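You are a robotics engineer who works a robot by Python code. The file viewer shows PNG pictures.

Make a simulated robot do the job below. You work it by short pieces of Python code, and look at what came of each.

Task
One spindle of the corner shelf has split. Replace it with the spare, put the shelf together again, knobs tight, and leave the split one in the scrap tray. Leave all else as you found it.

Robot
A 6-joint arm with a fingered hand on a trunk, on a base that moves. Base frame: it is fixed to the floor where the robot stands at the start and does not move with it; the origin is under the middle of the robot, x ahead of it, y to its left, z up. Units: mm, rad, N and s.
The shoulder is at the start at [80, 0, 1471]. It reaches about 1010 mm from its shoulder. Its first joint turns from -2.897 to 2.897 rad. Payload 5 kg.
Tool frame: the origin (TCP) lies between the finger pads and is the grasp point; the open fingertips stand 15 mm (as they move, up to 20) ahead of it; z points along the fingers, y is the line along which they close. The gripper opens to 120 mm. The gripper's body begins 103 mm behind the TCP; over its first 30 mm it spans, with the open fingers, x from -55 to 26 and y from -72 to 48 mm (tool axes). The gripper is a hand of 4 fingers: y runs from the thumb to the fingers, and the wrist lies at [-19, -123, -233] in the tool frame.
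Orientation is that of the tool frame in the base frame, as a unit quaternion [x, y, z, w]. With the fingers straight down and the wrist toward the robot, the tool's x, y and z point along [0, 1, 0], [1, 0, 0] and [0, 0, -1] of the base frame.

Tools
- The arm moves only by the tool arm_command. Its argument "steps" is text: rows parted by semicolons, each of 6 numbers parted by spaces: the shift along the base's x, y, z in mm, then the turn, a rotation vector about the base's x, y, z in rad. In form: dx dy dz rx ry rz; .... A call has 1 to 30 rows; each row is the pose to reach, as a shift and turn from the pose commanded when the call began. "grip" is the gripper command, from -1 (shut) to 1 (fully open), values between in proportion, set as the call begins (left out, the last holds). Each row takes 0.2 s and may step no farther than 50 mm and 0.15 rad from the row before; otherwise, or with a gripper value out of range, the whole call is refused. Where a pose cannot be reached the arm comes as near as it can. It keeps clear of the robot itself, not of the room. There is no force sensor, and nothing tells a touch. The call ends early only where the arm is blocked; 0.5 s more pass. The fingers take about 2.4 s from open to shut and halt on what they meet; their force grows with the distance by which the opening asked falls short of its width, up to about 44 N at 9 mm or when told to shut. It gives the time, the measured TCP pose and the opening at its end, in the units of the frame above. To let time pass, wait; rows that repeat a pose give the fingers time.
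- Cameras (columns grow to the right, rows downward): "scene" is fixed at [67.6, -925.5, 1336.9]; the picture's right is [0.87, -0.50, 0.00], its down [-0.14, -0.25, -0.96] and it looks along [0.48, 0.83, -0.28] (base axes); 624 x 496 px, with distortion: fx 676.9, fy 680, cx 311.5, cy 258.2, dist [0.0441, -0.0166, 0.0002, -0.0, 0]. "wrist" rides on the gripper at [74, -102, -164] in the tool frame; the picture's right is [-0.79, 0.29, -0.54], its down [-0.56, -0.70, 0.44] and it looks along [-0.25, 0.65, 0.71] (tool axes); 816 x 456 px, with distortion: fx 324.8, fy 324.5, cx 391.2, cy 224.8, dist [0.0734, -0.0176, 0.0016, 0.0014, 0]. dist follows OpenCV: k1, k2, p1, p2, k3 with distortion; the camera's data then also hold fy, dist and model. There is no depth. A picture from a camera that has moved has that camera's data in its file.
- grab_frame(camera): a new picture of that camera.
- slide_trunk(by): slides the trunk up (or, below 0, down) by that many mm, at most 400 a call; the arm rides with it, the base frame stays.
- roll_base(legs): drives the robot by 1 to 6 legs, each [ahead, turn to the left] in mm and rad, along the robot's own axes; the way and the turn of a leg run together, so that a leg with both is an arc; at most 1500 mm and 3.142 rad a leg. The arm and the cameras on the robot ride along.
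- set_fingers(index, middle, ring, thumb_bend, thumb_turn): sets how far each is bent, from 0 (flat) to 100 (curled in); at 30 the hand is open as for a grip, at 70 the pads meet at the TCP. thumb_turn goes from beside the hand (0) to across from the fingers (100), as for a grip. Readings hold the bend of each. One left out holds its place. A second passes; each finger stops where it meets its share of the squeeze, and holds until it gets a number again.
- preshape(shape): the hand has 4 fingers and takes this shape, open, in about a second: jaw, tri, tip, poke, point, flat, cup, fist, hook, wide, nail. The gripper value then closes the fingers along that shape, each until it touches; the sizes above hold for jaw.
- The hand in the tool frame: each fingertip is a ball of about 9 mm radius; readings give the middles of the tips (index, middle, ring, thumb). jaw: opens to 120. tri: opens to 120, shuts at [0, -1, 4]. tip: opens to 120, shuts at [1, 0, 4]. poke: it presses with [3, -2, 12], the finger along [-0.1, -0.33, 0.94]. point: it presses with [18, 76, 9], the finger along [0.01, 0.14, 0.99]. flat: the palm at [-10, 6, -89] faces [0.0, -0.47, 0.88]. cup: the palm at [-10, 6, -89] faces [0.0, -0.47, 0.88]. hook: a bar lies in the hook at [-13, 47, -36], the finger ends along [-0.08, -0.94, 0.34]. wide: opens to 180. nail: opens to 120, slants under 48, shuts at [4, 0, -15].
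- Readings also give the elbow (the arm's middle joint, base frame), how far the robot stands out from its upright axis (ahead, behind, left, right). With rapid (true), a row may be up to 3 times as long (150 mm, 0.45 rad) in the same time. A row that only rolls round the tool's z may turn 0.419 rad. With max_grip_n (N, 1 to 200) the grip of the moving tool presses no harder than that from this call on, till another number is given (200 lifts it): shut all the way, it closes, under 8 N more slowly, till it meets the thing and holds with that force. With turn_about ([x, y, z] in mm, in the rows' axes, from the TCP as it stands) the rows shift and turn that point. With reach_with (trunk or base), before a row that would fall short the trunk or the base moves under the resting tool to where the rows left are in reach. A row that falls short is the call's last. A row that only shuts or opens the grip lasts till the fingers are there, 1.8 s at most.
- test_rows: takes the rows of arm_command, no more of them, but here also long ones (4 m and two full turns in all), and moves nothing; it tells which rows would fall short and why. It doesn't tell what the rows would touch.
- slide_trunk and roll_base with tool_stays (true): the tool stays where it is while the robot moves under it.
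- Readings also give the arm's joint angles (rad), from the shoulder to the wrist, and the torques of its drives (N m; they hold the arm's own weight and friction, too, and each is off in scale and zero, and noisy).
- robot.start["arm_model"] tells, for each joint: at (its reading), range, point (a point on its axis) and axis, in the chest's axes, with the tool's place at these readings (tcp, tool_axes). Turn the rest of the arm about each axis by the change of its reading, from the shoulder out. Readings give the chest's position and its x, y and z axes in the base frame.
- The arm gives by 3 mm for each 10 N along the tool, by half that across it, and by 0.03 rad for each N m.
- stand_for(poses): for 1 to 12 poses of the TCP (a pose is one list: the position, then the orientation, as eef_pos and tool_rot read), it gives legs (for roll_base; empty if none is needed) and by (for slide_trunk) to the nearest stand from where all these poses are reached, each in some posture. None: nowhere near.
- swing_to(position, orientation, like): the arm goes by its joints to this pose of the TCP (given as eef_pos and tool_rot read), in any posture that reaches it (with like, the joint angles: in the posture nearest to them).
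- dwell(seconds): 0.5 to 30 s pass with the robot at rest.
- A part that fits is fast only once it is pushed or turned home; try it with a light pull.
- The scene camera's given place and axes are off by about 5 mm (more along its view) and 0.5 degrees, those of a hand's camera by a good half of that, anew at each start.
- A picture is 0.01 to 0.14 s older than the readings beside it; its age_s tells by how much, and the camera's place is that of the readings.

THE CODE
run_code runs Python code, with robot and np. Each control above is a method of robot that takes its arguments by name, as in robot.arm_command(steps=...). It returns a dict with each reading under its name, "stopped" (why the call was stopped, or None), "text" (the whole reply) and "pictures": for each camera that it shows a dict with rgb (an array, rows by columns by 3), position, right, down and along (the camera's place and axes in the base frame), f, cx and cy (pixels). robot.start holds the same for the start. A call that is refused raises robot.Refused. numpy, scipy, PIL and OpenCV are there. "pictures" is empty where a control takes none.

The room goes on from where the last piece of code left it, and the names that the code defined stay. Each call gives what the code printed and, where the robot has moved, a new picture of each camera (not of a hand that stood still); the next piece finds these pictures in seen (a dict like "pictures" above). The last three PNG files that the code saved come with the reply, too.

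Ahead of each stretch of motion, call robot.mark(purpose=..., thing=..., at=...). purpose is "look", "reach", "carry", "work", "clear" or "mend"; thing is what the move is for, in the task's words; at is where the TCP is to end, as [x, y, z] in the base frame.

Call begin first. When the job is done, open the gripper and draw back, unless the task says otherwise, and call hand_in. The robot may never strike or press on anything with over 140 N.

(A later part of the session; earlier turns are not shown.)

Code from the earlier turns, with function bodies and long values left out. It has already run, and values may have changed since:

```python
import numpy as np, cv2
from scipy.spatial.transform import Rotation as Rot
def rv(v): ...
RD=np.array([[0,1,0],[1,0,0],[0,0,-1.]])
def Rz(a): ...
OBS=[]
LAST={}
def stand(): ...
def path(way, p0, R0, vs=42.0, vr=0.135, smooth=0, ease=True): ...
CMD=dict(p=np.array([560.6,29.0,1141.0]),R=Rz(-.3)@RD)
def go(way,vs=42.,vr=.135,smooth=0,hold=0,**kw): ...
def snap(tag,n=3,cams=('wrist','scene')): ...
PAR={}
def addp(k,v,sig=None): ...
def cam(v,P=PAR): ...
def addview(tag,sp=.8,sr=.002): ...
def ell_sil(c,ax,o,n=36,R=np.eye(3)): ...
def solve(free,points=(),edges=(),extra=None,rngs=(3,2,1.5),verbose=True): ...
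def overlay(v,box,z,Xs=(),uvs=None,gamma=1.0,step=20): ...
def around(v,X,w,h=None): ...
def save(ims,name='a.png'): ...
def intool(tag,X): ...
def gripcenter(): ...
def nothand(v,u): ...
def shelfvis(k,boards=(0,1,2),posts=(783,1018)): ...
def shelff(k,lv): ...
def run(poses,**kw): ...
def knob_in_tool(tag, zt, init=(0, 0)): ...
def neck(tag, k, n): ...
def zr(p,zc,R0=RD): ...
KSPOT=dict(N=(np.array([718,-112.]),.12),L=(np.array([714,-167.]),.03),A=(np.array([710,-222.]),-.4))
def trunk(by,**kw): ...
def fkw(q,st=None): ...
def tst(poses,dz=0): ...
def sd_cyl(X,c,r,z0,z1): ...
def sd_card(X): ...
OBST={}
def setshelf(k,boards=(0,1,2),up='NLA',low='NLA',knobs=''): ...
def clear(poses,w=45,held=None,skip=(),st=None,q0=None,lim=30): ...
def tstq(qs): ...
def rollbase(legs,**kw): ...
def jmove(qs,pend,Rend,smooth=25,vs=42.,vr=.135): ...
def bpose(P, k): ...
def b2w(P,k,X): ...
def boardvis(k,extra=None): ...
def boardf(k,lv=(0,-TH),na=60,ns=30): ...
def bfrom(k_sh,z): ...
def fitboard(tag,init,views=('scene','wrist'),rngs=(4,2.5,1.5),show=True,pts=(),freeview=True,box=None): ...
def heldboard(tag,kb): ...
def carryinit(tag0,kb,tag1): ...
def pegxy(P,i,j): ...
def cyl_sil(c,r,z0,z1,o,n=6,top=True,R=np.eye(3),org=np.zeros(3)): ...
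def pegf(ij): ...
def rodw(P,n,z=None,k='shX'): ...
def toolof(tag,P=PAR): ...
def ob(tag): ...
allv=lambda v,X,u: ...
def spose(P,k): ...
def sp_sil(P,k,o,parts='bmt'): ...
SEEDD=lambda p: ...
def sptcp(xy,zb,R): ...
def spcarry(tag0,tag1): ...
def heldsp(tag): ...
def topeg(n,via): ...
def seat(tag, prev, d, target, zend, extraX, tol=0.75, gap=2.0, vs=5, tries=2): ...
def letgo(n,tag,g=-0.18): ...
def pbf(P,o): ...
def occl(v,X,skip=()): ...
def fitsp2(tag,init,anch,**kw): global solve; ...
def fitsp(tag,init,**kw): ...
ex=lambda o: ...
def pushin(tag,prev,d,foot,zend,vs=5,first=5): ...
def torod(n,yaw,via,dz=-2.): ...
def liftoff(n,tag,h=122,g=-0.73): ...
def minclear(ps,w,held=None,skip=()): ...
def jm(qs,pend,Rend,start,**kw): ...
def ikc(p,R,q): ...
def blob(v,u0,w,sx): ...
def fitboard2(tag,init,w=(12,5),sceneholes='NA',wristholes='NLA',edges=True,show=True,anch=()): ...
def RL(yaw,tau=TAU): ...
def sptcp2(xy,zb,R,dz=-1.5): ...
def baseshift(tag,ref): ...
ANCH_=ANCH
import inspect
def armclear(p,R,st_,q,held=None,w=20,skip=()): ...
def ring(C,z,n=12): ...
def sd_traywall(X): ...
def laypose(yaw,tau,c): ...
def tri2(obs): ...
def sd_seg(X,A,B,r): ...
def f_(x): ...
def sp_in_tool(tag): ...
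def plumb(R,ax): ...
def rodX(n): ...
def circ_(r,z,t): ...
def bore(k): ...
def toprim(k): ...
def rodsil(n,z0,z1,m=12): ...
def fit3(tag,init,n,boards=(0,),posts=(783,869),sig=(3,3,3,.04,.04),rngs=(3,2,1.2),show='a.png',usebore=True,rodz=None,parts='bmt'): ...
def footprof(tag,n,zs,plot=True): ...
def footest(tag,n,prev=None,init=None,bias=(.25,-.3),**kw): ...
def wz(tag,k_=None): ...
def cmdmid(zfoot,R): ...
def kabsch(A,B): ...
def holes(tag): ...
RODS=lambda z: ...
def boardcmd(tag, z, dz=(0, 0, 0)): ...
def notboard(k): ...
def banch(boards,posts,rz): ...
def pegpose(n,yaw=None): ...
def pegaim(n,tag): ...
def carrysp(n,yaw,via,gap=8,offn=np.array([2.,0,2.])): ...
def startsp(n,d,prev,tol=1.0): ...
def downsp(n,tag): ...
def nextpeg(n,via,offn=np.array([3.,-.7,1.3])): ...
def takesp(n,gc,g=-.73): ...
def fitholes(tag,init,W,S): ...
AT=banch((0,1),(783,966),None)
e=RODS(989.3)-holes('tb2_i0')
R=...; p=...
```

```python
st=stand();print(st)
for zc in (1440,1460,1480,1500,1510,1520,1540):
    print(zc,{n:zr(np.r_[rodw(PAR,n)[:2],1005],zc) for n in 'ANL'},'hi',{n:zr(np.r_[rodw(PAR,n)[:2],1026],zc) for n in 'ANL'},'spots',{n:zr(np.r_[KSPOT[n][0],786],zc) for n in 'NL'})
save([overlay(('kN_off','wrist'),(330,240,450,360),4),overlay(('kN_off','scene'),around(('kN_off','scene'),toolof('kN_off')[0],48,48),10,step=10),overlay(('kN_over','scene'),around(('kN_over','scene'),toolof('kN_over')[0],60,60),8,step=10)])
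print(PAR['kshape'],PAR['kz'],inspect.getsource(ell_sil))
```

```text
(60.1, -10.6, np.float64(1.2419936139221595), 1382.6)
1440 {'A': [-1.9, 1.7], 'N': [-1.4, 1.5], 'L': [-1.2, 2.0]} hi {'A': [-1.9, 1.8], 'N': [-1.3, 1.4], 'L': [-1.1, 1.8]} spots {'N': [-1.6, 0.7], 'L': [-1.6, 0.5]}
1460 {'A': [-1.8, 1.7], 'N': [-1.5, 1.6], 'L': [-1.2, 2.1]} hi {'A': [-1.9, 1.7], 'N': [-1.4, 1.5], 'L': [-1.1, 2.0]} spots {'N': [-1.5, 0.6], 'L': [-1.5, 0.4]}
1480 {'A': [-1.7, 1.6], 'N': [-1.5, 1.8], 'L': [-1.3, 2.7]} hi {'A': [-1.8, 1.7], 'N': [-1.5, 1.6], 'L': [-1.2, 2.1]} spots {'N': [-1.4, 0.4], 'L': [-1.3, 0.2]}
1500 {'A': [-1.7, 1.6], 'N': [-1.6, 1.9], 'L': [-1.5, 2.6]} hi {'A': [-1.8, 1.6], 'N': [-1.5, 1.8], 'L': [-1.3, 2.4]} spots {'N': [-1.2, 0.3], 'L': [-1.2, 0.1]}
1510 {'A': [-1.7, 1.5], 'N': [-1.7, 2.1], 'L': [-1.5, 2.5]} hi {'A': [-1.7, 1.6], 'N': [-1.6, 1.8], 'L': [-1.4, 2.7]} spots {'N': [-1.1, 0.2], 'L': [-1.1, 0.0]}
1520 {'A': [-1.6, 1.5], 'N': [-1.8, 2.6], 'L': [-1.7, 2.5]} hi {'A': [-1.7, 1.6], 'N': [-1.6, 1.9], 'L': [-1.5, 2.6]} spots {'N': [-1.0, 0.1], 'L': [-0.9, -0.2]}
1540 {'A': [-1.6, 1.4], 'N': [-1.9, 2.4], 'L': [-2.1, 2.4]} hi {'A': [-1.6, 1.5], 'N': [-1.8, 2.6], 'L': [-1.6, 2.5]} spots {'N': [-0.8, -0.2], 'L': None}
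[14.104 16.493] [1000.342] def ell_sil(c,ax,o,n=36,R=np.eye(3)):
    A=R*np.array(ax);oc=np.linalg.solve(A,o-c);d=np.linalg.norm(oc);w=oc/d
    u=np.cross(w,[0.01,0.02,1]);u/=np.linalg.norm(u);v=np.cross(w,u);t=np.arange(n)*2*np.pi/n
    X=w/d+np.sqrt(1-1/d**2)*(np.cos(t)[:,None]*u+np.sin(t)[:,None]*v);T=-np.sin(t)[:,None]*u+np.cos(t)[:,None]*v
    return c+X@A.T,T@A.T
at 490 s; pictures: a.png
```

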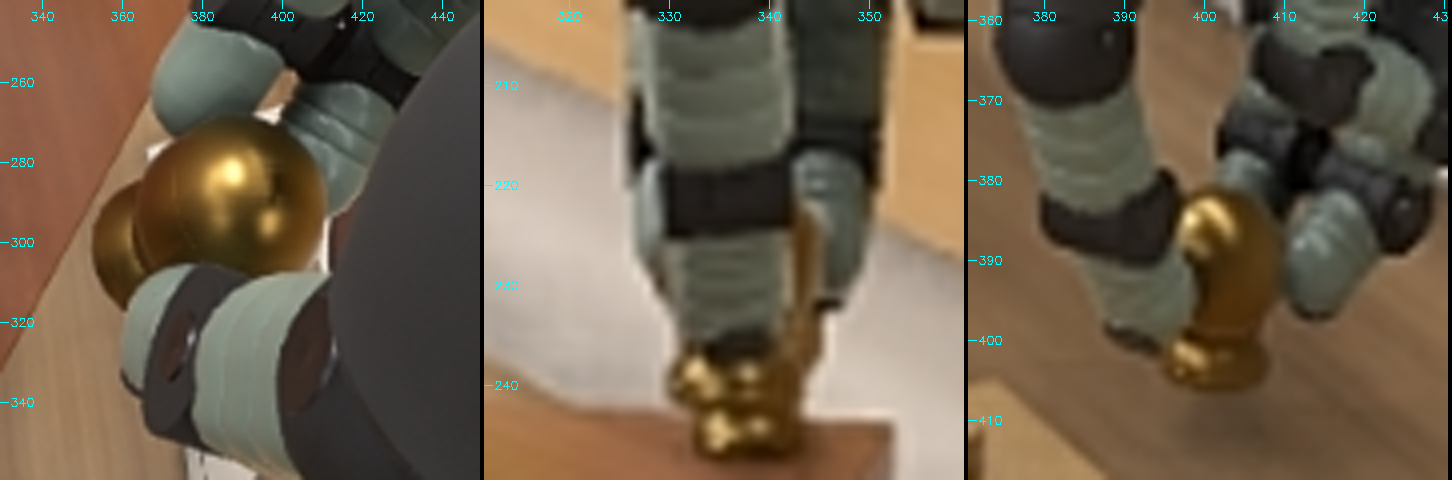

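```python
def kpose(P,k): v=P[k];return v[:3],rv([v[3],v[4],0])      # head centre, lean
def khead(k):
    def f(P,o): c,R=kpose(P,k);return ell_sil(c,[P['kshape'][0]]*2+[P['kshape'][1]],o,48,R)
    return f
def kfoot(k):
    def f(P,o): c,R=kpose(P,k);a,h,dz=P['kfoot'];return ell_sil(c-R[:,2]*dz,[a,a,h],o,48,R)
    return f
def kvis2(k,part,hand=True):
    def f(v,X,u):
        c,R=kpose(PAR,k);o=cam(v)[0];Xl=(X-c)@R
        def hit(cc,axs,m):
            A=(Xl-cc)/(np.array(axs)+m);D=((o-c)@R-Xl)/(np.array(axs)+m);D/=np.linalg.norm(D,axis=1)[:,None];return np.linalg.norm(np.cross(A,D),axis=1)<1
        a,h,dz=PAR['kfoot'];ks=PAR['kshape']
        ok=~hit([0,0,-dz],[a,a,h],1.) if part=='h' else ~hit([0,0,0],[ks[0],ks[0],ks[1]],1.2)
        if part=='h' and v[1]=='scene': ok&=Xl[:,2]>-9
        if part=='f' and v[1]=='scene': ok&=Xl[:,2]<-dz+1.5
        return ok&nothand(v,u) if hand else ok
    return f
addp('kfoot',[11.3,6,19.5],[1,2,2])
E=[]
for n in 'NLA':
    addp('ks_'+n,np.r_[KSPOT[n][0]+[1,1],783.5,0,0],[4,4,2,1e-4,1e-4])
    for v in [('tb2_d','scene'),('uL_o','wrist'),('uL_o2','wrist')]+([('spr_o','wrist')] if n!='A' else [])+([('uA_o','wrist')] if n!='L' else []):
        E+=[dict(v=v,f=khead('ks_'+n),vis=kvis2('ks_'+n,'h'),s=.6,thr=4,k=1 if v[1]=='scene' else 1.6),dict(v=v,f=kfoot('ks_'+n),vis=kvis2('ks_'+n,'f'),s=.6,thr=4,k=1 if v[1]=='scene' else 1.6)]
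M=solve(['ks_N','ks_L','ks_A','kfoot'],(),E,rngs=(4,2.5,1.5,1.2))
def kover(v,box,z): return overlay(v,box,z,[np.vstack([e['f'](PAR,cam(v)[0])[0][m[2]] for e,m in zip(E,M) if e['v']==v])])
save([kover(('tb2_d','scene'),(388,382,458,452),9),kover(('uL_o2','wrist'),(225,65,410,195),4.8)])
```

```text
ks_N [ 720.305 -110.373  782.072   -0.       0.   ] +- [0.11  0.042 0.141 0.    0.   ]
ks_L [ 717.055 -166.383  781.904   -0.      -0.   ] +- [0.134 0.07  0.156 0.    0.   ]
ks_A [ 712.221 -221.416  781.907    0.      -0.   ] +- [0.116 0.073 0.154 0.    0.   ]
kfoot [11.963  5.075 22.498] +- [0.046 0.443 0.162]
edge [(28, 0.13), (33, 0.1), (34, 0.17), (28, 0.11), (36, 0.37), (30, 0.12), (35, 0.22), (30, 0.11), (33, 0.5), (24, 0.18), (28, 0.1), (33, 0.12), (34, 0.16), (28, 0.06), (36, 0.31), (30, 0.09), (36, 0.39), (32, 0.12), (33, 0.12), (33, 0.14), (35, 0.17), (28, 0.09), (36, 0.22), (32, 0.1), (33, 0.34), (23, 0.12)]
at 490 s; pictures: a.png
```

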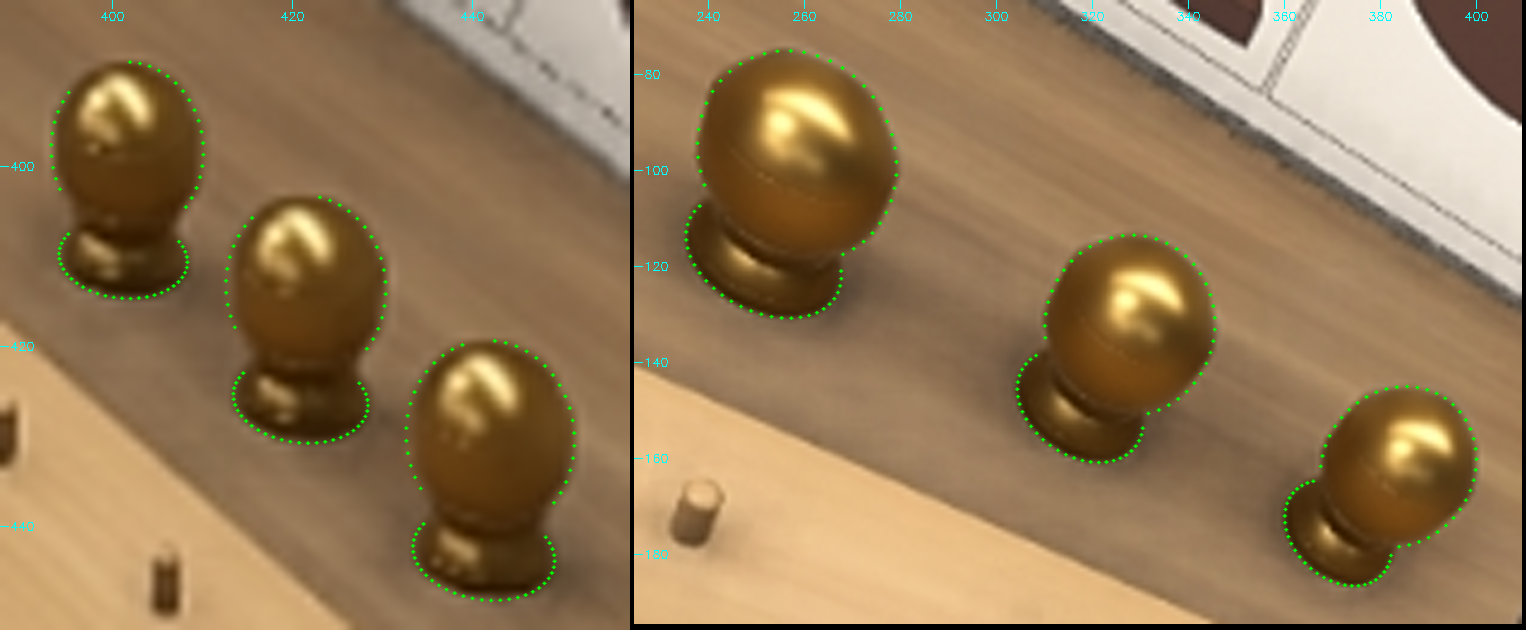

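```python
setshelf('shX',(0,1,2),'NLA','NLA','')
for n in 'NLA': OBST['knob'+n]=lambda X,c=PAR['ks_'+n][:2].copy():sd_cyl(X,c,14,758,799)
KT=np.array([-.4,1.3,4.0]);KYAW=dict(A=-.4,L=-.1,N=-.1)
def kpick(n): R=Rz(KYAW[n])@RD;return PAR['ks_'+n][:3]-R@KT,R
g,R=kpick('A');offn=np.array([3.,-.6,1.5])
q0=np.array(LAST['joint angles']);pw=CMD['p']+[-48,-4,0];qa=ikc(pw,CMD['R'],q0)
qe=ikc(g+[0,0,40],R,np.array(ob('uA_o')['r']['joint angles']));qe0=ikc(g+[-10,12,95],R,qe);print(qa,qe)
qq=qa*.65+qe*.35;print(fkw(qq,None)[0]);qv=ikc(np.array([555,0,950.]),fkw(qq,None)[1],qq)
ps=jmove([q0,qa,qv,qe0,qe],g+[0,0,40]-offn,R,smooth=18);clear(ps,46,lim=45);print(tst(ps),np.array([p for p,R_ in ps])[:5].round().tolist())
clear([(g,R)],46,q0=qe,lim=40)
```

```text
[ 0.853 -0.293  0.     2.236 -0.387 -0.998 -2.727] [ 1.711  0.484  0.     1.254  0.047 -1.094 -0.077]
[641.1    16.779 873.777]
rows 29 bad 0 margin [1.15 0.87 0.3  2.48 0.74 0.24] min|q6| 1.0 maxdq 0.12
{'knobL': (38, 28, [0, -32, 3]), 'knobA': (17, 28, [11, 32, 5]), 'sh_b1': (21, 16, [11, 47, -38]), 'sh_b2': (3, 17, [-14, 5, -130]), 'sh_rodN': (31, 17, [-14, 5, -130]), 'sh_upN': (22, 17, [-14, 5, -130]), 'sh_lowN': (44, 15, [11, 47, -38])}
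every row is in reach [[588.0, 145.0, 966.0], [564.0, 132.0, 965.0], [563.0, 113.0, 964.0], [564.0, 96.0, 962.0], [564.0, 79.0, 960.0]]
rows 1 bad 0 margin [1.15 1.64 1.1  2.81 1.03 2.92] min|q6| 0.98 maxdq 0
{'table': (11, 0, [11, 32, 5]), 'knobL': (31, 0, [0, -32, 3]), 'knobA': (9, 0, [0, -32, 3])}
at 490 s; pictures: scene, wrist
```

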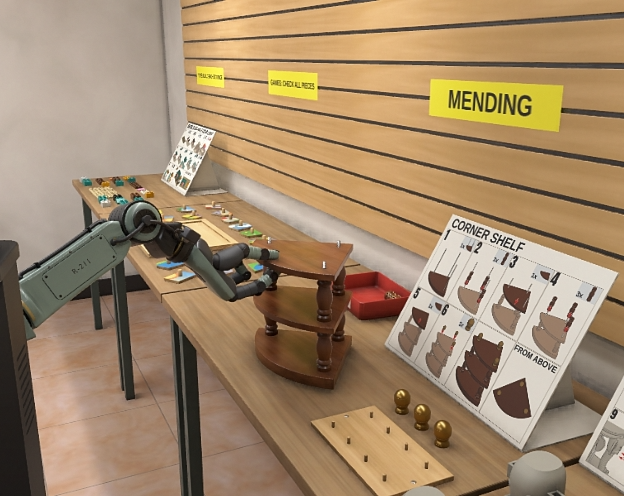

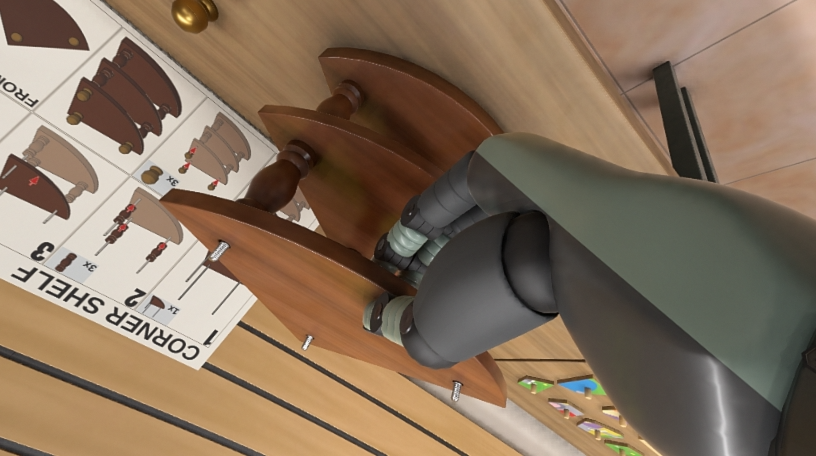

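```python
best=None
for via,fr in [((545,-40,940),.35),((560,-85,925),.45),((580,-110,915),.5),((550,-60,930),.4)]:
    qq=qa*(1-fr)+qe*fr;qv=ikc(np.array(via,float),fkw(qq,None)[1],qq)
    ps=jmove([q0,qa,qv,qe0,qe],g+[0,0,40]-offn,R,smooth=18);mc=minclear(ps[2:-3],46);print(via,len(ps),round(mc),tst(ps))
    if best is None or mc>best[0]+3: best=(mc,ps)
ps=best[1];clear(ps,46,lim=45);assert best[0]>20 and tst(ps).startswith('every')
robot.mark(purpose='clear',thing='top board',at=pw.round().tolist())
run([(CMD['p'],CMD['R'])],grip=-.3);snap('tb2_rel',n=2)
run(ps[:2],quiet=True)
robot.mark(purpose='reach',thing='knob',at=g.round().tolist())
run(ps[2:],grip=-.22);snap('nA_o',n=3)
def kfit(tag,init,sig=(3,3,3,.05,.05),anch=(),rngs=(3,2,1.2),show='a.png',vsig=1.,extraX=None):
    k_='kn_'+tag;addp(k_,init,list(sig));addview(tag,vsig,.002);E=[]
    for c in('scene','wrist'):
        E+=[dict(v=(tag,c),f=khead(k_),vis=kvis2(k_,'h'),s=.6 if c=='scene' else .8,thr=4,k=1 if c=='scene' else 1.8),dict(v=(tag,c),f=kfoot(k_),vis=kvis2(k_,'f'),s=.6 if c=='scene' else .8,thr=4,k=1 if c=='scene' else 1.8)]
    A=[a(tag) for a in anch];M=solve([k_,'v_'+tag],(),E+A,rngs=rngs,verbose=False);c,R_=kpose(PAR,k_)
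    print(tag,'knob',PAR[k_],'bottom',c-R_[:,2]*23.7,'in tool',intool(tag,c),[int(m[2].sum()) for m in M],'tool-cmd',toolof(tag)[0]-ob(tag)['cmd'][0])
    if show:
        ims=[]
        for cn,w,z in(('scene',44,13),('wrist',120,4.8)):
            v=(tag,cn);Xs=[e['f'](PAR,cam(v)[0])[0][m[2]] for e,m in zip(E+A,M) if e['v']==v]
            ims.append(overlay(v,around(v,c-[0,0,14],w),z,[np.vstack(Xs[:2])]+([] if extraX is None else [extraX])+([np.vstack(Xs[2:])] if len(Xs)>2 else []),step=10))
        save(ims,show)
    return k_
kk=kfit('nA_o',PAR['ks_A'],sig=(.3,.3,.3,.002,.002),anch=ANCH_,vsig=1.5)
```

```text
(545, -40, 940) 29 30 every row is in reach
(560, -85, 925) 29 26 every row is in reach
(580, -110, 915) 29 22 every row is in reach
(550, -60, 930) 29 29 every row is in reach
rows 29 bad 0 margin [1.15 0.87 0.3  2.49 0.75 0.24] min|q6| 1.0 maxdq 0.12
{'knobL': (38, 28, [0, -32, 3]), 'knobA': (17, 28, [11, 32, 5]), 'sh_b1': (32, 0, [-11, 45, -9]), 'sh_b2': (13, 0, [0, -32, 3])}
t 492.1 pos [612.  146.3 969.1] err [ 3.2 -0.2  1.5] [ 0.005 -0.002 -0.   ] w 39.6 bend [56.0, 56.0, 95.0, 57.0, 100.0] zc 1382.6
t 498.9 pos [ 710.1 -221.6  826.6] err [ 1.9 -1.7  2.2] [ 0.002 -0.003 -0.001] w 43.1 bend [54.0, 54.0, 95.0, 56.0, 100.0] zc 1382.7
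nA_o knob [ 712.037 -221.4    781.995    0.      -0.   ] bottom [ 712.045 -221.398  758.295] in tool [ 0.714  2.095 44.222] [33, 32, 30, 24, 44] tool-cmd [ 1.51  -1.375  1.803]
at 499 s; pictures: scene, wrist, a.png
```

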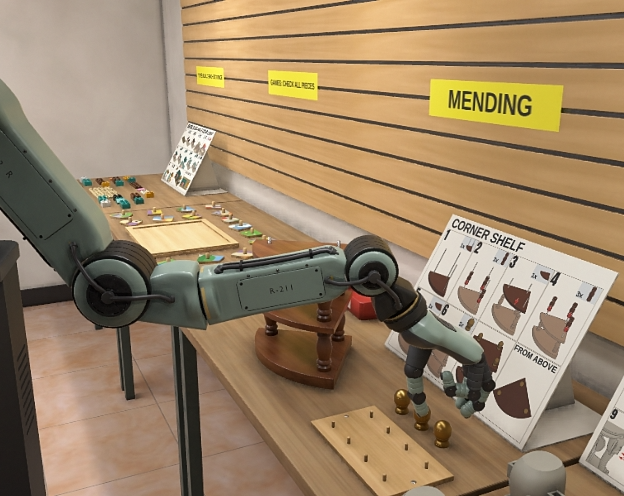

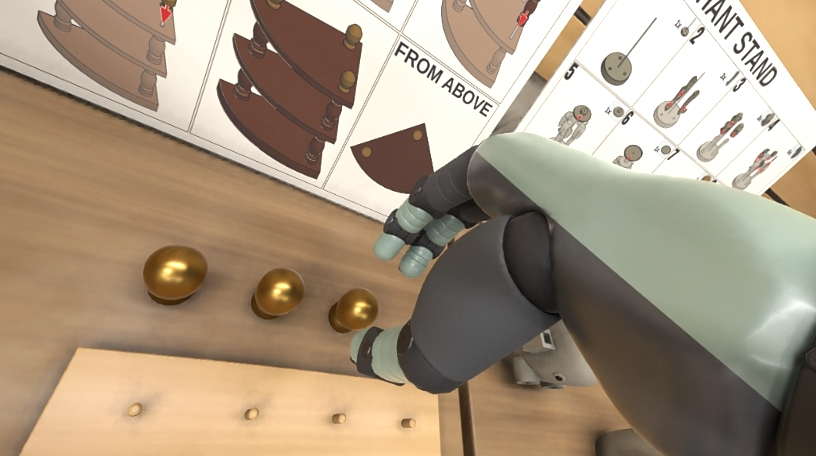

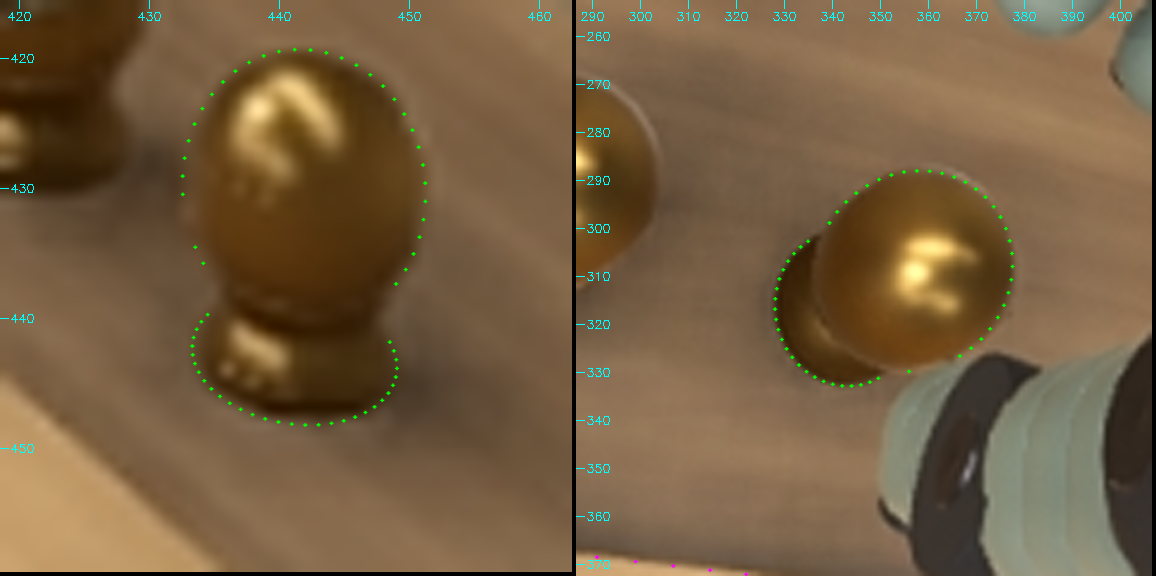

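```python
def takeknob(n):
    t='n%s_o'%n;p1,R1=toolof(t);c=PAR['kn_'+t][:3]
    go([(CMD['p']+(c-R1@KT-p1),CMD['R'])],vs=16);t2='n%s_b'%n;snap(t2,n=3)
    k_=kfit(t2,PAR['kn_'+t],sig=(.2,.2,.2,.002,.002),anch=ANCH_,vsig=1.5,show=None);m=intool(t2,PAR[k_][:3])-KT
    if abs(m[0])>1.1 or abs(m[1])>2 or abs(m[2])>1.8: print('recentre',m);run([(CMD['p']+CMD['R']@(m*.9),CMD['R'])])
    run([(CMD['p'],CMD['R'])],grip=-.69);t3='n%s_g'%n;snap(t3,n=3);gcn=gripcenter();print(gcn,LAST['fingertips'])
    k_=kfit(t3,PAR[k_],sig=(2,2,.5,.05,.05),anch=ANCH_);assert 18<gcn[2]<22 and abs(gcn[0])<2.6 and np.abs(PAR[k_][3:]).max()<.1
    del OBST['knob'+n]
takeknob('A')
robot.mark(purpose='carry',thing='knob',at=[760,153,1008])
trunk(68)
```

```text
t 500.2 pos [ 711.8 -218.9  785.3] err [2.3 0.3 1.1] [ 0.001 -0.004 -0.001] w 43.1 bend [54.0, 54.0, 95.0, 56.0, 100.0] zc 1382.6
nA_b knob [ 712.031 -221.555  782.096   -0.      -0.   ] bottom [ 712.039 -221.56   758.396] in tool [-2.198  1.069  2.259] [35, 32, 29, 26, 31] tool-cmd [2.416 0.042 0.164]
recentre [-1.798 -0.231 -1.741]
t 500.6 pos [ 711.8 -220.6  786. ] err [ 3.2 -0.   0.2] [ 0.001 -0.004 -0.001] w 43.1 bend [54.0, 54.0, 95.0, 56.0, 100.0] zc 1382.6
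t 501.9 pos [ 711.9 -220.6  785.6] err [ 3.3 -0.  -0.2] [ 0.001 -0.004 -0.001] w 20.9 bend [64.0, 63.0, 98.0, 63.0, 100.0] zc 1382.6
[-1.308  1.11  20.739] [[11.9, 17.1, 5.1], [-11.8, 19.0, 3.5], [-33.1, -8.4, -71.2], [-0.2, -20.1, 2.9]]
nA_g knob [ 712.017 -221.918  782.418   -0.011    0.005] bottom [ 711.893 -222.185  758.72 ] in tool [-1.493  1.982  3.171] [9, 31, 6, 15, 45] tool-cmd [ 2.108  0.794 -0.173]
trunk None [711.7, -220.1, 853.5] [59.7, -10.3, 1451.1] [ 3.051  0.467 -0.257]
at 503 s; pictures: scene, wrist, a.png
```

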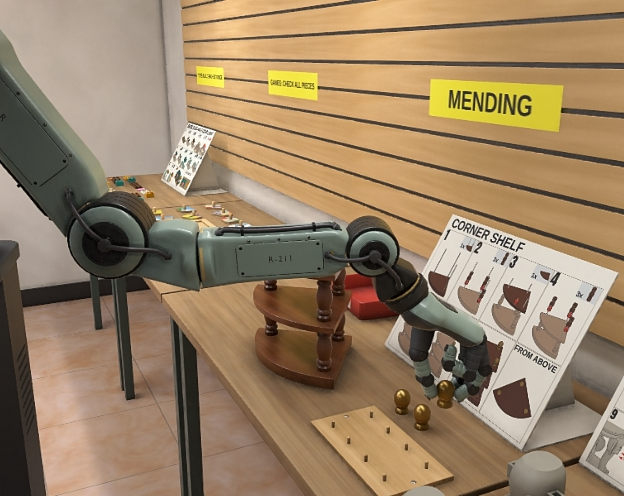

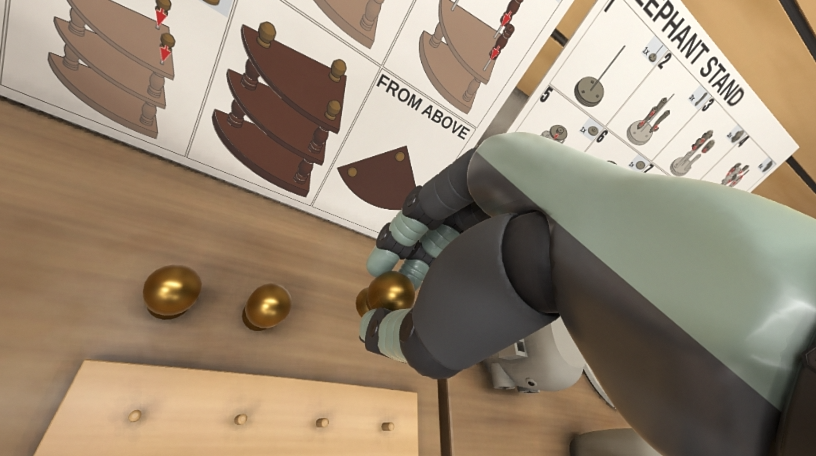

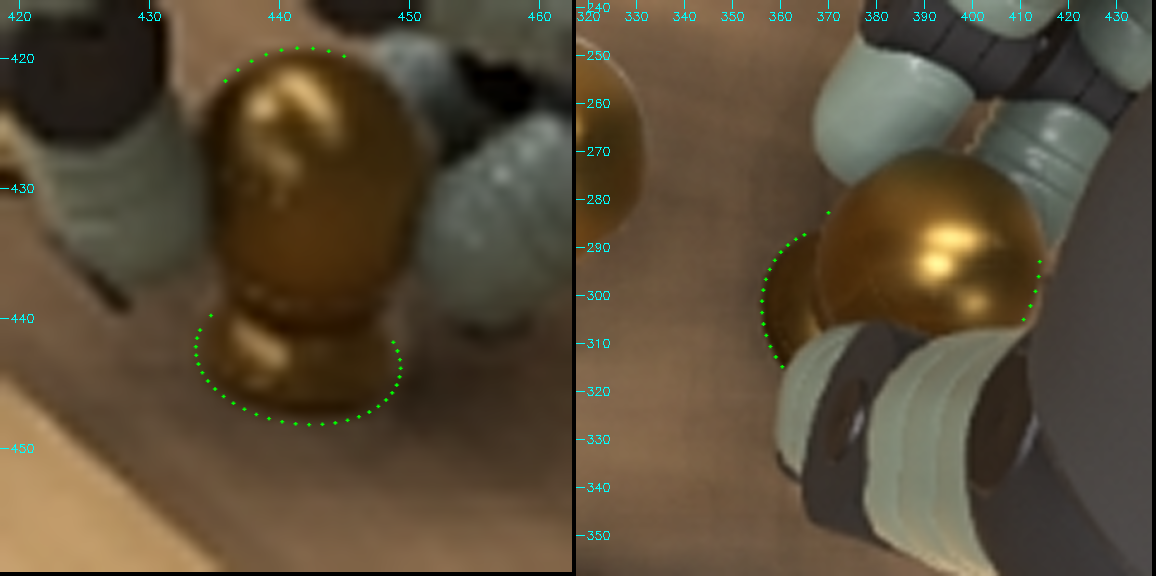

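```python
_kv=kvis2
def kvis2(k,part):
    f0=_kv(k,part);f1=_kv(k,part,False)
    def f(v,X,u):
        ok=f0(v,X,u)
        if v[1]=='wrist' and part=='h':
            Xt=intool(v[0],X);ok=ok|(f1(v,X,u)&(u[:,1]<298)&(u[:,0]<414))
        return ok
    return f
HK=np.array([[0,1,4,15.],[0,1,18,10.]])
svT=shelfvis('shX',(0,1,2),(783,966))
def notknob(tag):
    def f(v,X,u):
        c=PAR['kn_'+tag][:3]-[0,0,6];o=cam(v)[0];d=o-X;d/=np.linalg.norm(d,axis=1)[:,None];return np.linalg.norm(np.cross(c-X,d),axis=1)>24
    return f
AK=[lambda tag:dict(v=(tag,'wrist'),f=shelff('shX',[2]+[4]),vis=lambda v,X,u:svT(v,X,u)&notknob(tag)(v,X,u),s=1.6,thr=4,k=1.5),
    lambda tag:dict(v=(tag,'wrist'),f=shelff('shX',[6]),vis=lambda v,X,u:svT(v,X,u)&notknob(tag)(v,X,u),s=1.6,thr=4,k=1.5)]
def kcarryinit(t0,t1):
    c,R_=kpose(PAR,'kn_'+t0);p0,R0=toolof(t0);p1,R1=toolof(t1);M=R1@R0.T;a=M@R_[:,2];return np.r_[p1+M@(c-p0),-a[1],a[0]]
def kaim(tag,n,prev):
    k_=kfit(tag,kcarryinit(prev,tag),anch=AK,extraX=rodX(n)(0)[2:],sig=(2,2,2,.04,.04));c,R_=kpose(PAR,k_);d=np.r_[rodw(PAR,n)[:2]+[.2,-.1],989.3]-(c-R_[:,2]*23.7);print('  move',d);return d
def carryknob(n,yaw,via,offn):
    R=Rz(yaw)@RD;kt=intool('n%s_g'%n,PAR['kn_n%s_g'%n][:3]);p=np.r_[rodw(PAR,n)[:2],989.3+7+23.7]-R@kt-offn
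    ps=path(via+[(p+[0,-10,22],R),(p,R)],CMD['p'],CMD['R'],smooth=30);clear(ps,20,held=HK,lim=40);assert minclear(ps[1:],20,HK)>3;print(tst(ps))
    run(ps);CMD['yaw']=yaw;snap('n%s_ov'%n,n=5);return kaim('n%s_ov'%n,n,'n%s_g'%n)
kk=kfit('nA_g',PAR['kn_nA_g'],sig=(2,2,.5,.05,.05),anch=ANCH_,show=None)
d=carryknob('A',1.55,[(np.array([715,-170,980.]),Rz(0)@RD),(np.array([735,-20,1050.]),Rz(.7)@RD)],np.array([2.5,0,1.]))
```

```text
nA_g knob [ 712.266 -222.067  782.509   -0.002    0.02 ] bottom [ 711.801 -222.107  758.813] in tool [-1.529  2.273  3.035] [9, 31, 24, 14, 45] tool-cmd [ 2.104  0.791 -0.219]
rows 17 bad 0 margin [1.15 1.24 0.8  2.2  0.23 1.51] min|q6| 1.04 maxdq 0.13
{'sh_b2': (17, 16, [0, 1, 18]), 'sh_rodA': (6, 16, [0, 1, 18]), 'sh_upA': (28, 16, [0, 1, 18])}
every row is in reach
t 507.3 pos [ 758.4  148.8 1024. ] err [ 2.8 -1.8  2. ] [ 0.002  0.002 -0.001] w 18.4 bend [63.0, 63.0, 99.0, 63.0, 100.0] zc 1451.1
nA_ov knob [ 759.195  149.578 1022.22    -0.056    0.02 ] bottom [758.721 148.253 998.562] in tool [-0.906  0.11   1.518] [0, 27, 24, 16, 0, 56] tool-cmd [ 2.731 -1.116  1.705]
  move [ 1.116  4.489 -9.262]
at 507 s; pictures: scene, wrist, a.png
```

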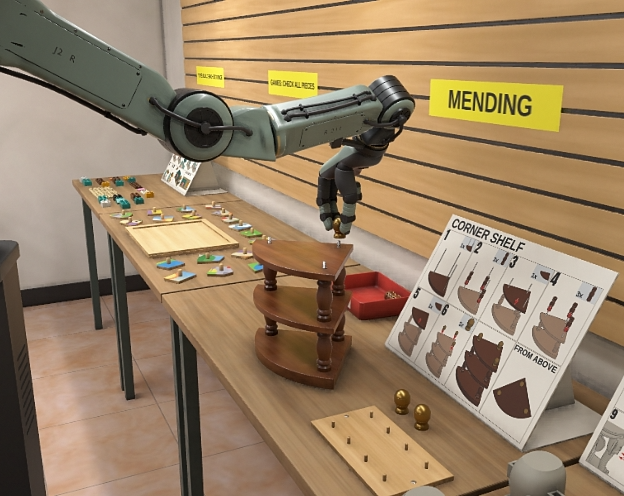

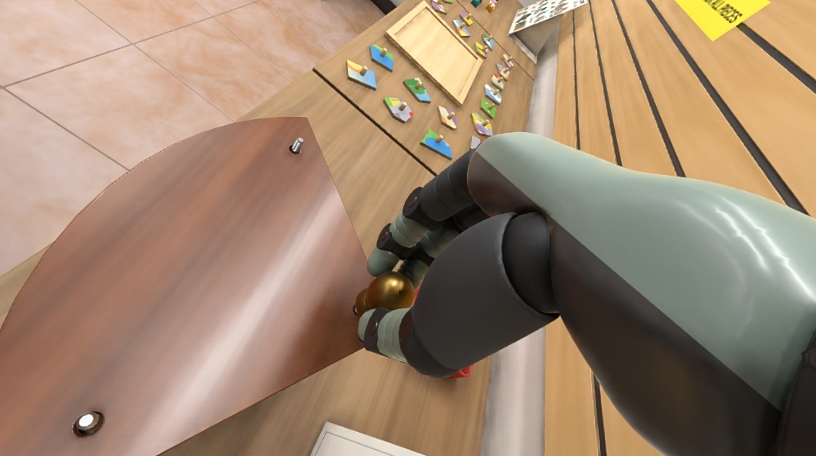

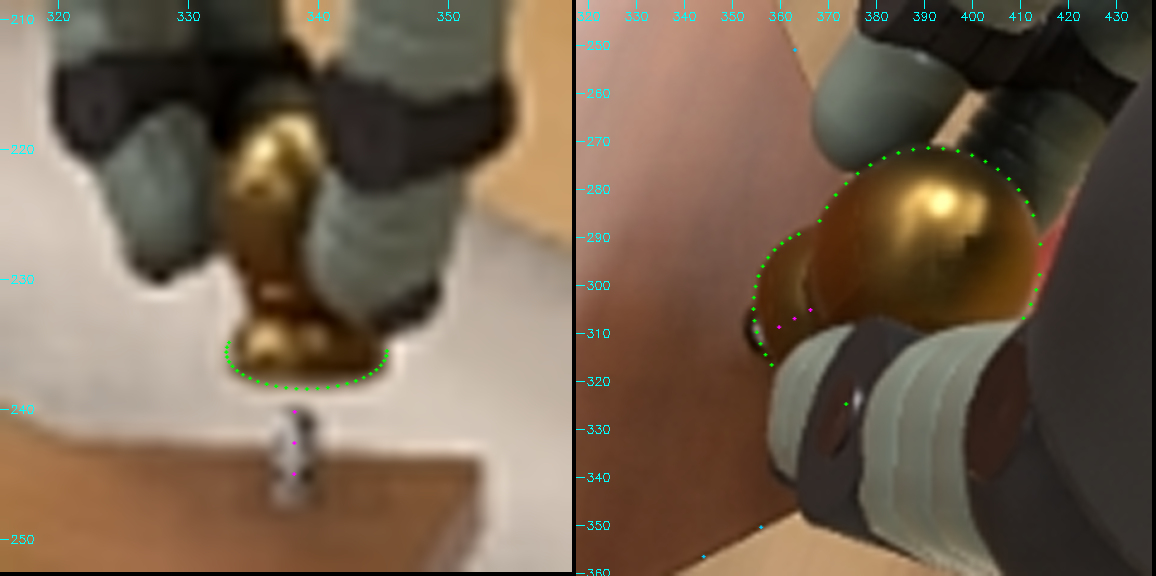

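```python
def kfoot(k):
    def f(P,o):
        c,R=kpose(P,k);rm,zc_,rho,zb=P['kf2'];ol=(o-c)@R+[0,0,zb-zc_];a=np.arctan2(ol[1],ol[0]);el=np.arctan2(ol[2],np.hypot(ol[0],ol[1]))
        ph=np.linspace(-np.pi,np.pi,48,endpoint=False);th=np.arctan(-np.cos(ph)/np.tan(el));th=np.clip(th,-np.arcsin(np.clip(zc_/rho,0,1)),1.0)
        r=rm-rho+rho*np.cos(th);X=np.c_[r*np.cos(ph+a),r*np.sin(ph+a),zc_+rho*np.sin(th)-zb];T=np.roll(X,-1,0)-np.roll(X,1,0)
        return c+X@R.T,T@R.T
    return f
def kvis2(k,part):
    def f(v,X,u):
        c,R=kpose(PAR,k);o=cam(v)[0];Xl=(X-c)@R;ks=PAR['kshape']
        def hit(cc,axs,m):
            A=(Xl-cc)/(np.array(axs)+m);D=((o-c)@R-Xl)/(np.array(axs)+m);D/=np.linalg.norm(D,axis=1)[:,None];return np.linalg.norm(np.cross(A,D),axis=1)<1
        ok=~hit([0,0,-21.5],[12,12,5],1.) if part=='h' else ~hit([0,0,0],[ks[0],ks[0],ks[1]],1.2)
        if v[1]=='scene': ok&=(Xl[:,2]>-9) if part=='h' else (Xl[:,2]<-19.5)
        h=nothand(v,u)
        if v[1]=='wrist' and part=='h' and np.linalg.norm(intool(v[0],c))<12: h=(u[:,1]<298)&(u[:,0]<414)
        return ok&h
    return f
addp('kf2',[12,1.5,4,23.5],[1,1.5,2,1.5]);E=[]
for n in 'NLA':
    for v in [('tb2_d','scene'),('uL_o','wrist'),('uL_o2','wrist'),('nA_o','wrist')]+([('spr_o','wrist')] if n!='A' else [])+([('uA_o','wrist')] if n!='L' else []):
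        E+=[dict(v=v,f=khead('ks_'+n),vis=kvis2('ks_'+n,'h'),s=.6,thr=4,k=1 if v[1]=='scene' else 1.6),dict(v=v,f=kfoot('ks_'+n),vis=kvis2('ks_'+n,'f'),s=.6,thr=4,k=1 if v[1]=='scene' else 1.6)]
for n in 'LA':
    addp('kseat'+n,np.r_[rodw(PAR,n)[:2],1000.3,0,0],[.4,.4,2,1e-4,1e-4]);v=('kN_rel','scene')
    E+=[dict(v=v,f=khead('kseat'+n),vis=kvis2('kseat'+n,'h'),s=.6,thr=4),dict(v=v,f=kfoot('kseat'+n),vis=kvis2('kseat'+n,'f'),s=.6,thr=4)]
M=solve(['ks_N','ks_L','ks_A','kf2','kseatL','kseatA'],(),E,rngs=(2.5,1.5,1.2))
save([kover(('tb2_d','scene'),(388,382,434,436),10),kover(('uL_o2','wrist'),(225,65,350,170),4.8),kover(('kN_rel','scene'),(322,220,356,256),14)])
```

```text
ks_N [ 720.31  -110.342  782.092   -0.       0.   ] +- [0.091 0.038 0.132 0.    0.   ]
ks_L [ 717.009 -166.373  781.891   -0.      -0.   ] +- [0.099 0.059 0.142 0.    0.   ]
ks_A [ 712.175 -221.448  781.924   -0.      -0.   ] +- [0.088 0.068 0.136 0.    0.   ]
kf2 [11.893  1.087  5.162 23.644] +- [0.054 0.312 1.449 0.151]
kseatL [ 656.872  248.362 1000.3     -0.       0.   ] +- [0.4 0.4 2.  0.  0. ]
kseatA [ 759.589  152.881 1001.035   -0.      -0.   ] +- [0.288 0.357 0.376 0.    0.   ]
edge [(28, 0.12), (31, 0.13), (34, 0.18), (27, 0.07), (35, 0.35), (29, 0.11), (32, 0.64), (17, 0.23), (35, 0.26), (29, 0.11), (33, 0.44), (23, 0.17), (28, 0.12), (31, 0.13), (34, 0.17), (27, 0.13), (35, 0.28), (29, 0.12), (32, 0.42), (19, 0.09), (35, 0.38), (29, 0.12), (33, 0.12), (31, 0.08), (34, 0.14), (29, 0.07), (36, 0.25), (29, 0.12), (31, 0.34), (23, 0.05), (32, 0.34), (23, 0.06), (0, 0), (0, 0), (30, 0.11), (1, 0.33)]
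at 507 s; pictures: a.png
```

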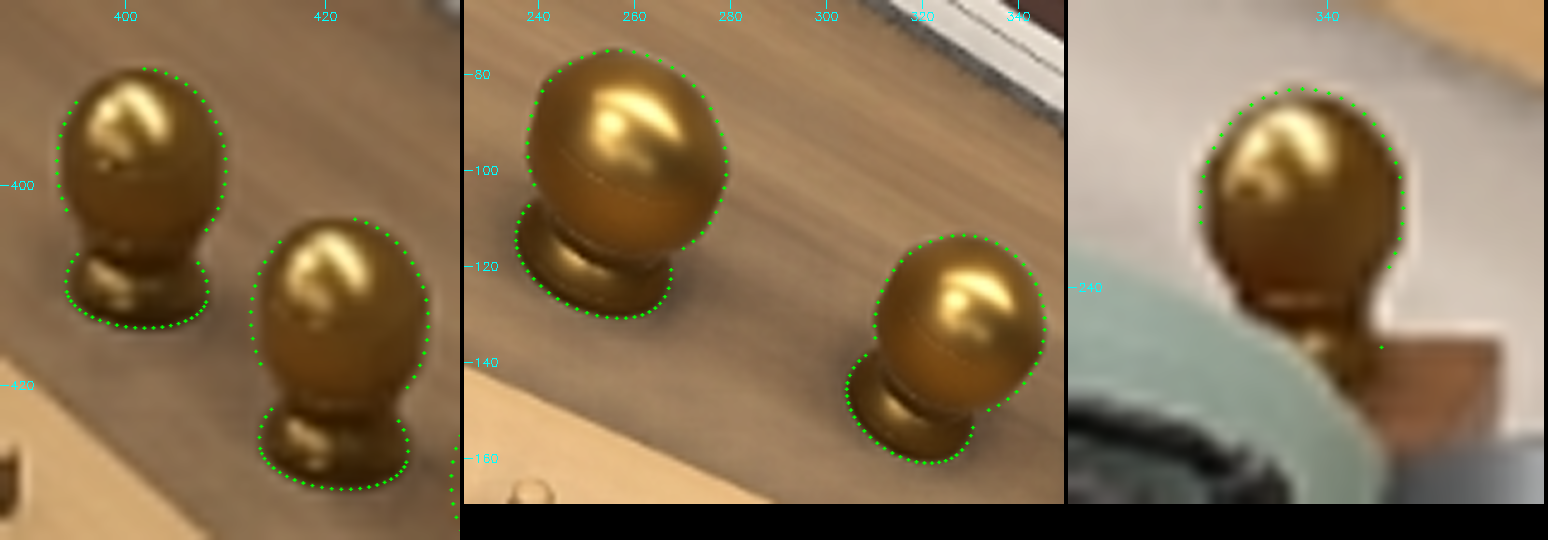

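```python
kk=kfit('nA_g',PAR['kn_nA_g'],sig=(2,2,.5,.05,.05),anch=ANCH_,show=None)
def rodtop(n,tag):
    # centre of a rod's flat top as an anchor in the wrist picture
    def f(P,o):
        X,T=circ_(2.2,0,np.linspace(0,2*np.pi,10,endpoint=False));return np.r_[rodw(P,n)[:2],989.3]+X,T
    return f
d=kaim('nA_ov','A','nA_g')
v=('nA_ov','wrist');H=lambda n,r,z:np.r_[rodw(PAR,n)[:2],z]+circ_(r,0,np.linspace(0,6.28,20))[0]
save([overlay(v,around(v,rodw(PAR,n),56),9,[H(n,2.2,989.3),H(n,4.25,976.6)],step=10) for n in 'NLA'],'b.png')
```

```text
nA_g knob [ 712.23  -222.161  782.398    0.002    0.017] bottom [ 711.819 -222.104  758.701] in tool [-1.657  2.266  2.976] [9, 29, 19, 15, 45] tool-cmd [ 2.124  0.813 -0.389]
nA_ov knob [ 759.646  150.76  1020.495   -0.052    0.011] bottom [759.397 149.529 996.828] in tool [-1.375  1.302  3.221] [0, 26, 21, 14, 0, 56] tool-cmd [ 2.689 -1.118  1.681]
  move [ 0.441  3.212 -7.528]
at 507 s; pictures: a.png, b.png
```

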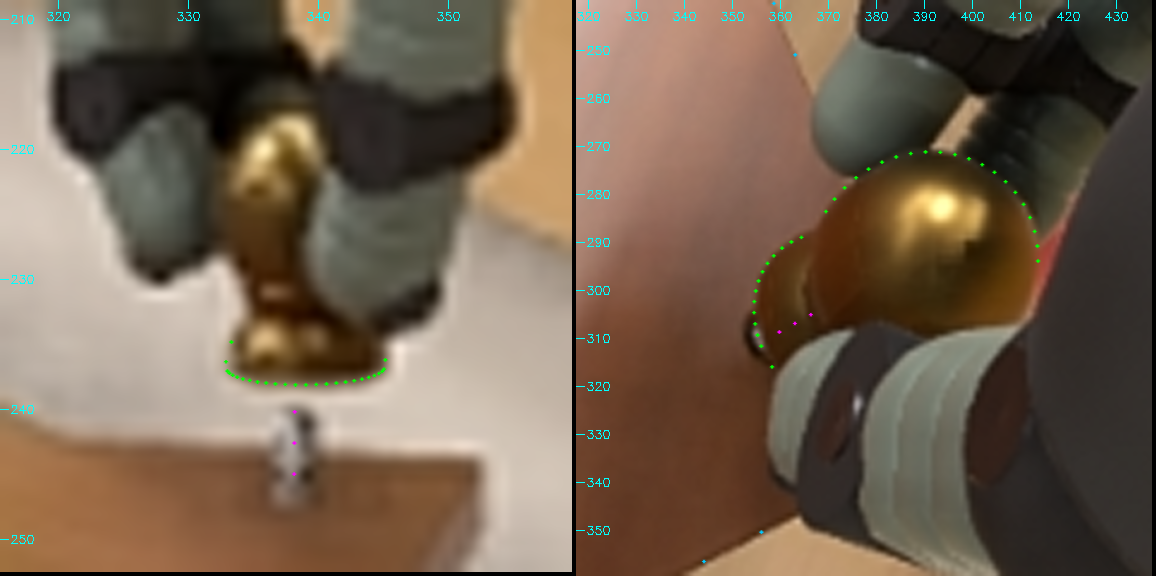

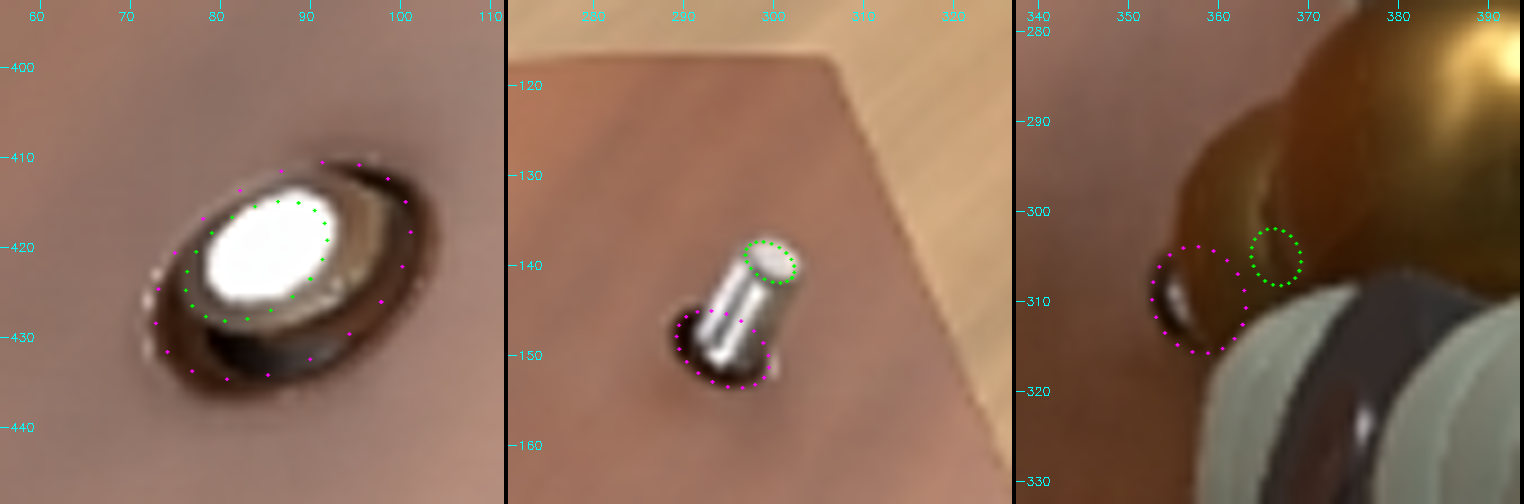

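```python
def startknob(n,d,prev,tol=.9):
    for i in range(3):
        run([(CMD['p']+[d[0]*.85,d[1]*.85,min(d[2]+2.,0)],CMD['R'])],quiet=True);t='n%s_c%d'%(n,i);snap(t,n=5);d=kaim(t,n,prev);prev=t
        if np.linalg.norm(d[:2])<tol: break
    else: raise RuntimeError('not aligned')
    robot.mark(purpose='work',thing='knob',at=np.r_[rodw(PAR,n)[:2],1004].round().tolist())
    run(path([(CMD['p']+[d[0]*.5,d[1]*.5,d[2]-4.],CMD['R'])],CMD['p'],CMD['R'],vs=2.2,ease=False),quiet=True);t='n%s_i0'%n;snap(t,n=4);d=kaim(t,n,prev);print(LAST['fingertips']);return d
d=startknob('A',d,'nA_ov')
```

```text
nA_c0 knob [ 761.208  155.08  1014.872   -0.029    0.011] bottom [760.947 154.399 991.184] in tool [-1.829  1.922  3.256] [0, 26, 19, 15, 0, 53] tool-cmd [ 3.403 -0.145  1.615]
  move [-1.11  -1.657 -1.884]
nA_c1 knob [ 760.638  153.578 1014.641   -0.033    0.027] bottom [759.998 152.805 990.963] in tool [-1.806  1.563  3.315] [0, 26, 19, 14, 0, 54] tool-cmd [3.806 0.122 1.445]
  move [-0.16  -0.064 -1.663]
nA_i0 knob [ 760.228  153.179 1010.095   -0.023    0.021] bottom [759.737 152.632 986.406] in tool [-1.496  0.827  1.75 ] [0, 18, 16, 15, 0, 53] tool-cmd [3.805 0.49  1.001]
  move [0.101 0.109 2.894]
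[[12.0, 17.7, 5.1], [-11.5, 20.5, 5.5], [-32.4, -7.0, -72.0], [-0.2, -20.8, 2.7]]
at 510 s; pictures: scene, wrist, a.png
```

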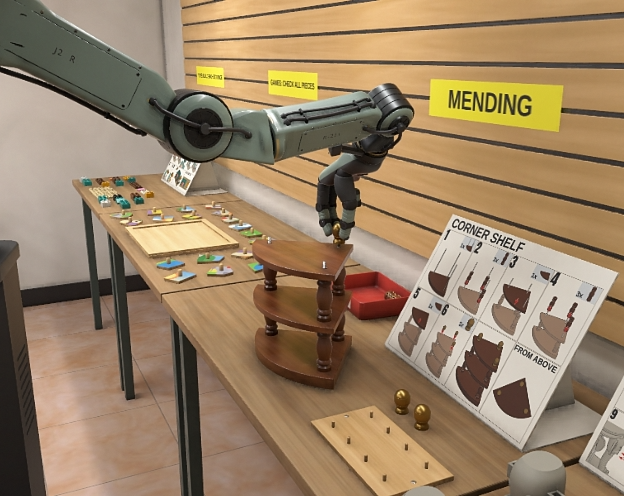

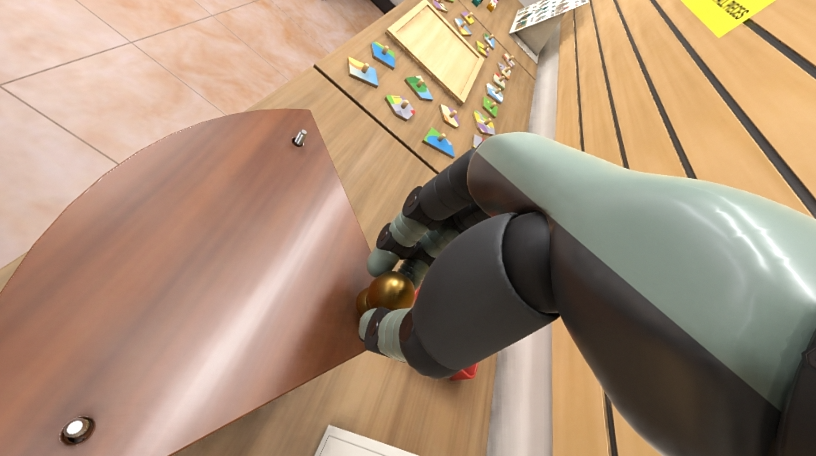

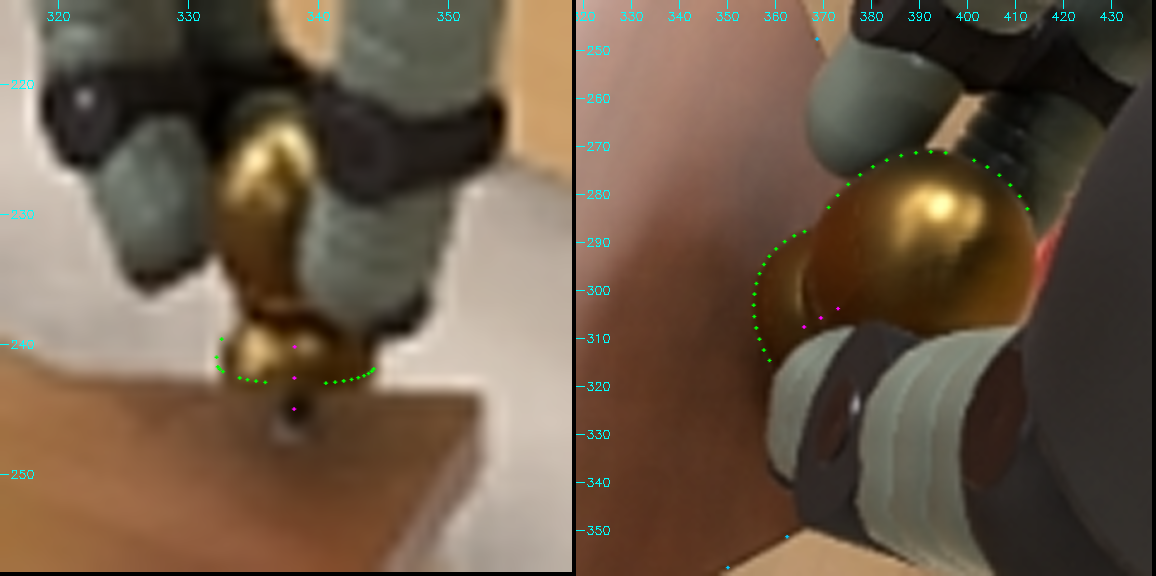

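```python
def khead_px(tag):
    c,im=knob_in_tool(tag,3.3,init=(-1,1.5));return c
run(path([(CMD['p']+[-.3,-.3,-6.4],CMD['R'])],CMD['p'],CMD['R'],vs=2.2,ease=False));snap('nA_i1',n=5);addview('nA_i1',1.)
for t in('nA_c1','nA_i0','nA_i1'): print(t,khead_px(t),toolof(t)[0],ob(t)['r']['joint torques'])
print(neck('nA_i1','shX','A'),[(t,neck(t,'shX','A')) for t in('kA_o1','kA_o2','kA_o3','kA_o4','kA_o5','kA_t5')])
X=np.r_[rodw(PAR,'A')[:2],990]
save([overlay((t,'scene'),around((t,'scene'),X,30,40),13,step=10) for t in('nA_i0','nA_i1','kA_t1','kA_t5')])
```

```text
t 510.9 pos [ 757.7  152.3 1006.7] err [3.1 0.7 2.3] [ 0.006  0.002 -0.001] w 19.5 bend [64.0, 63.0, 100.0, 63.0, 100.0] zc 1451.2
nA_c1 [-3.393  5.183] [ 758.798  152.045 1017.952] [-1.03, 39.09, 0.54, 7.07, 1.27, 0.0, 0.04]
nA_i0 [-3.153  2.865] [ 758.717  152.381 1011.845] [-0.37, 38.08, 0.27, 7.41, 1.39, -0.06, 0.12]
nA_i1 [-3.547  5.708] [ 758.13   152.192 1006.694] [-0.07, 35.4, -0.21, 6.77, 1.01, -0.07, 0.11]
11.22 [('kA_o1', 13.93), ('kA_o2', 5.64), ('kA_o3', 7.68), ('kA_o4', 7.45), ('kA_o5', 7.26), ('kA_t5', 14.0)]
at 511 s; pictures: scene, wrist, a.png
```

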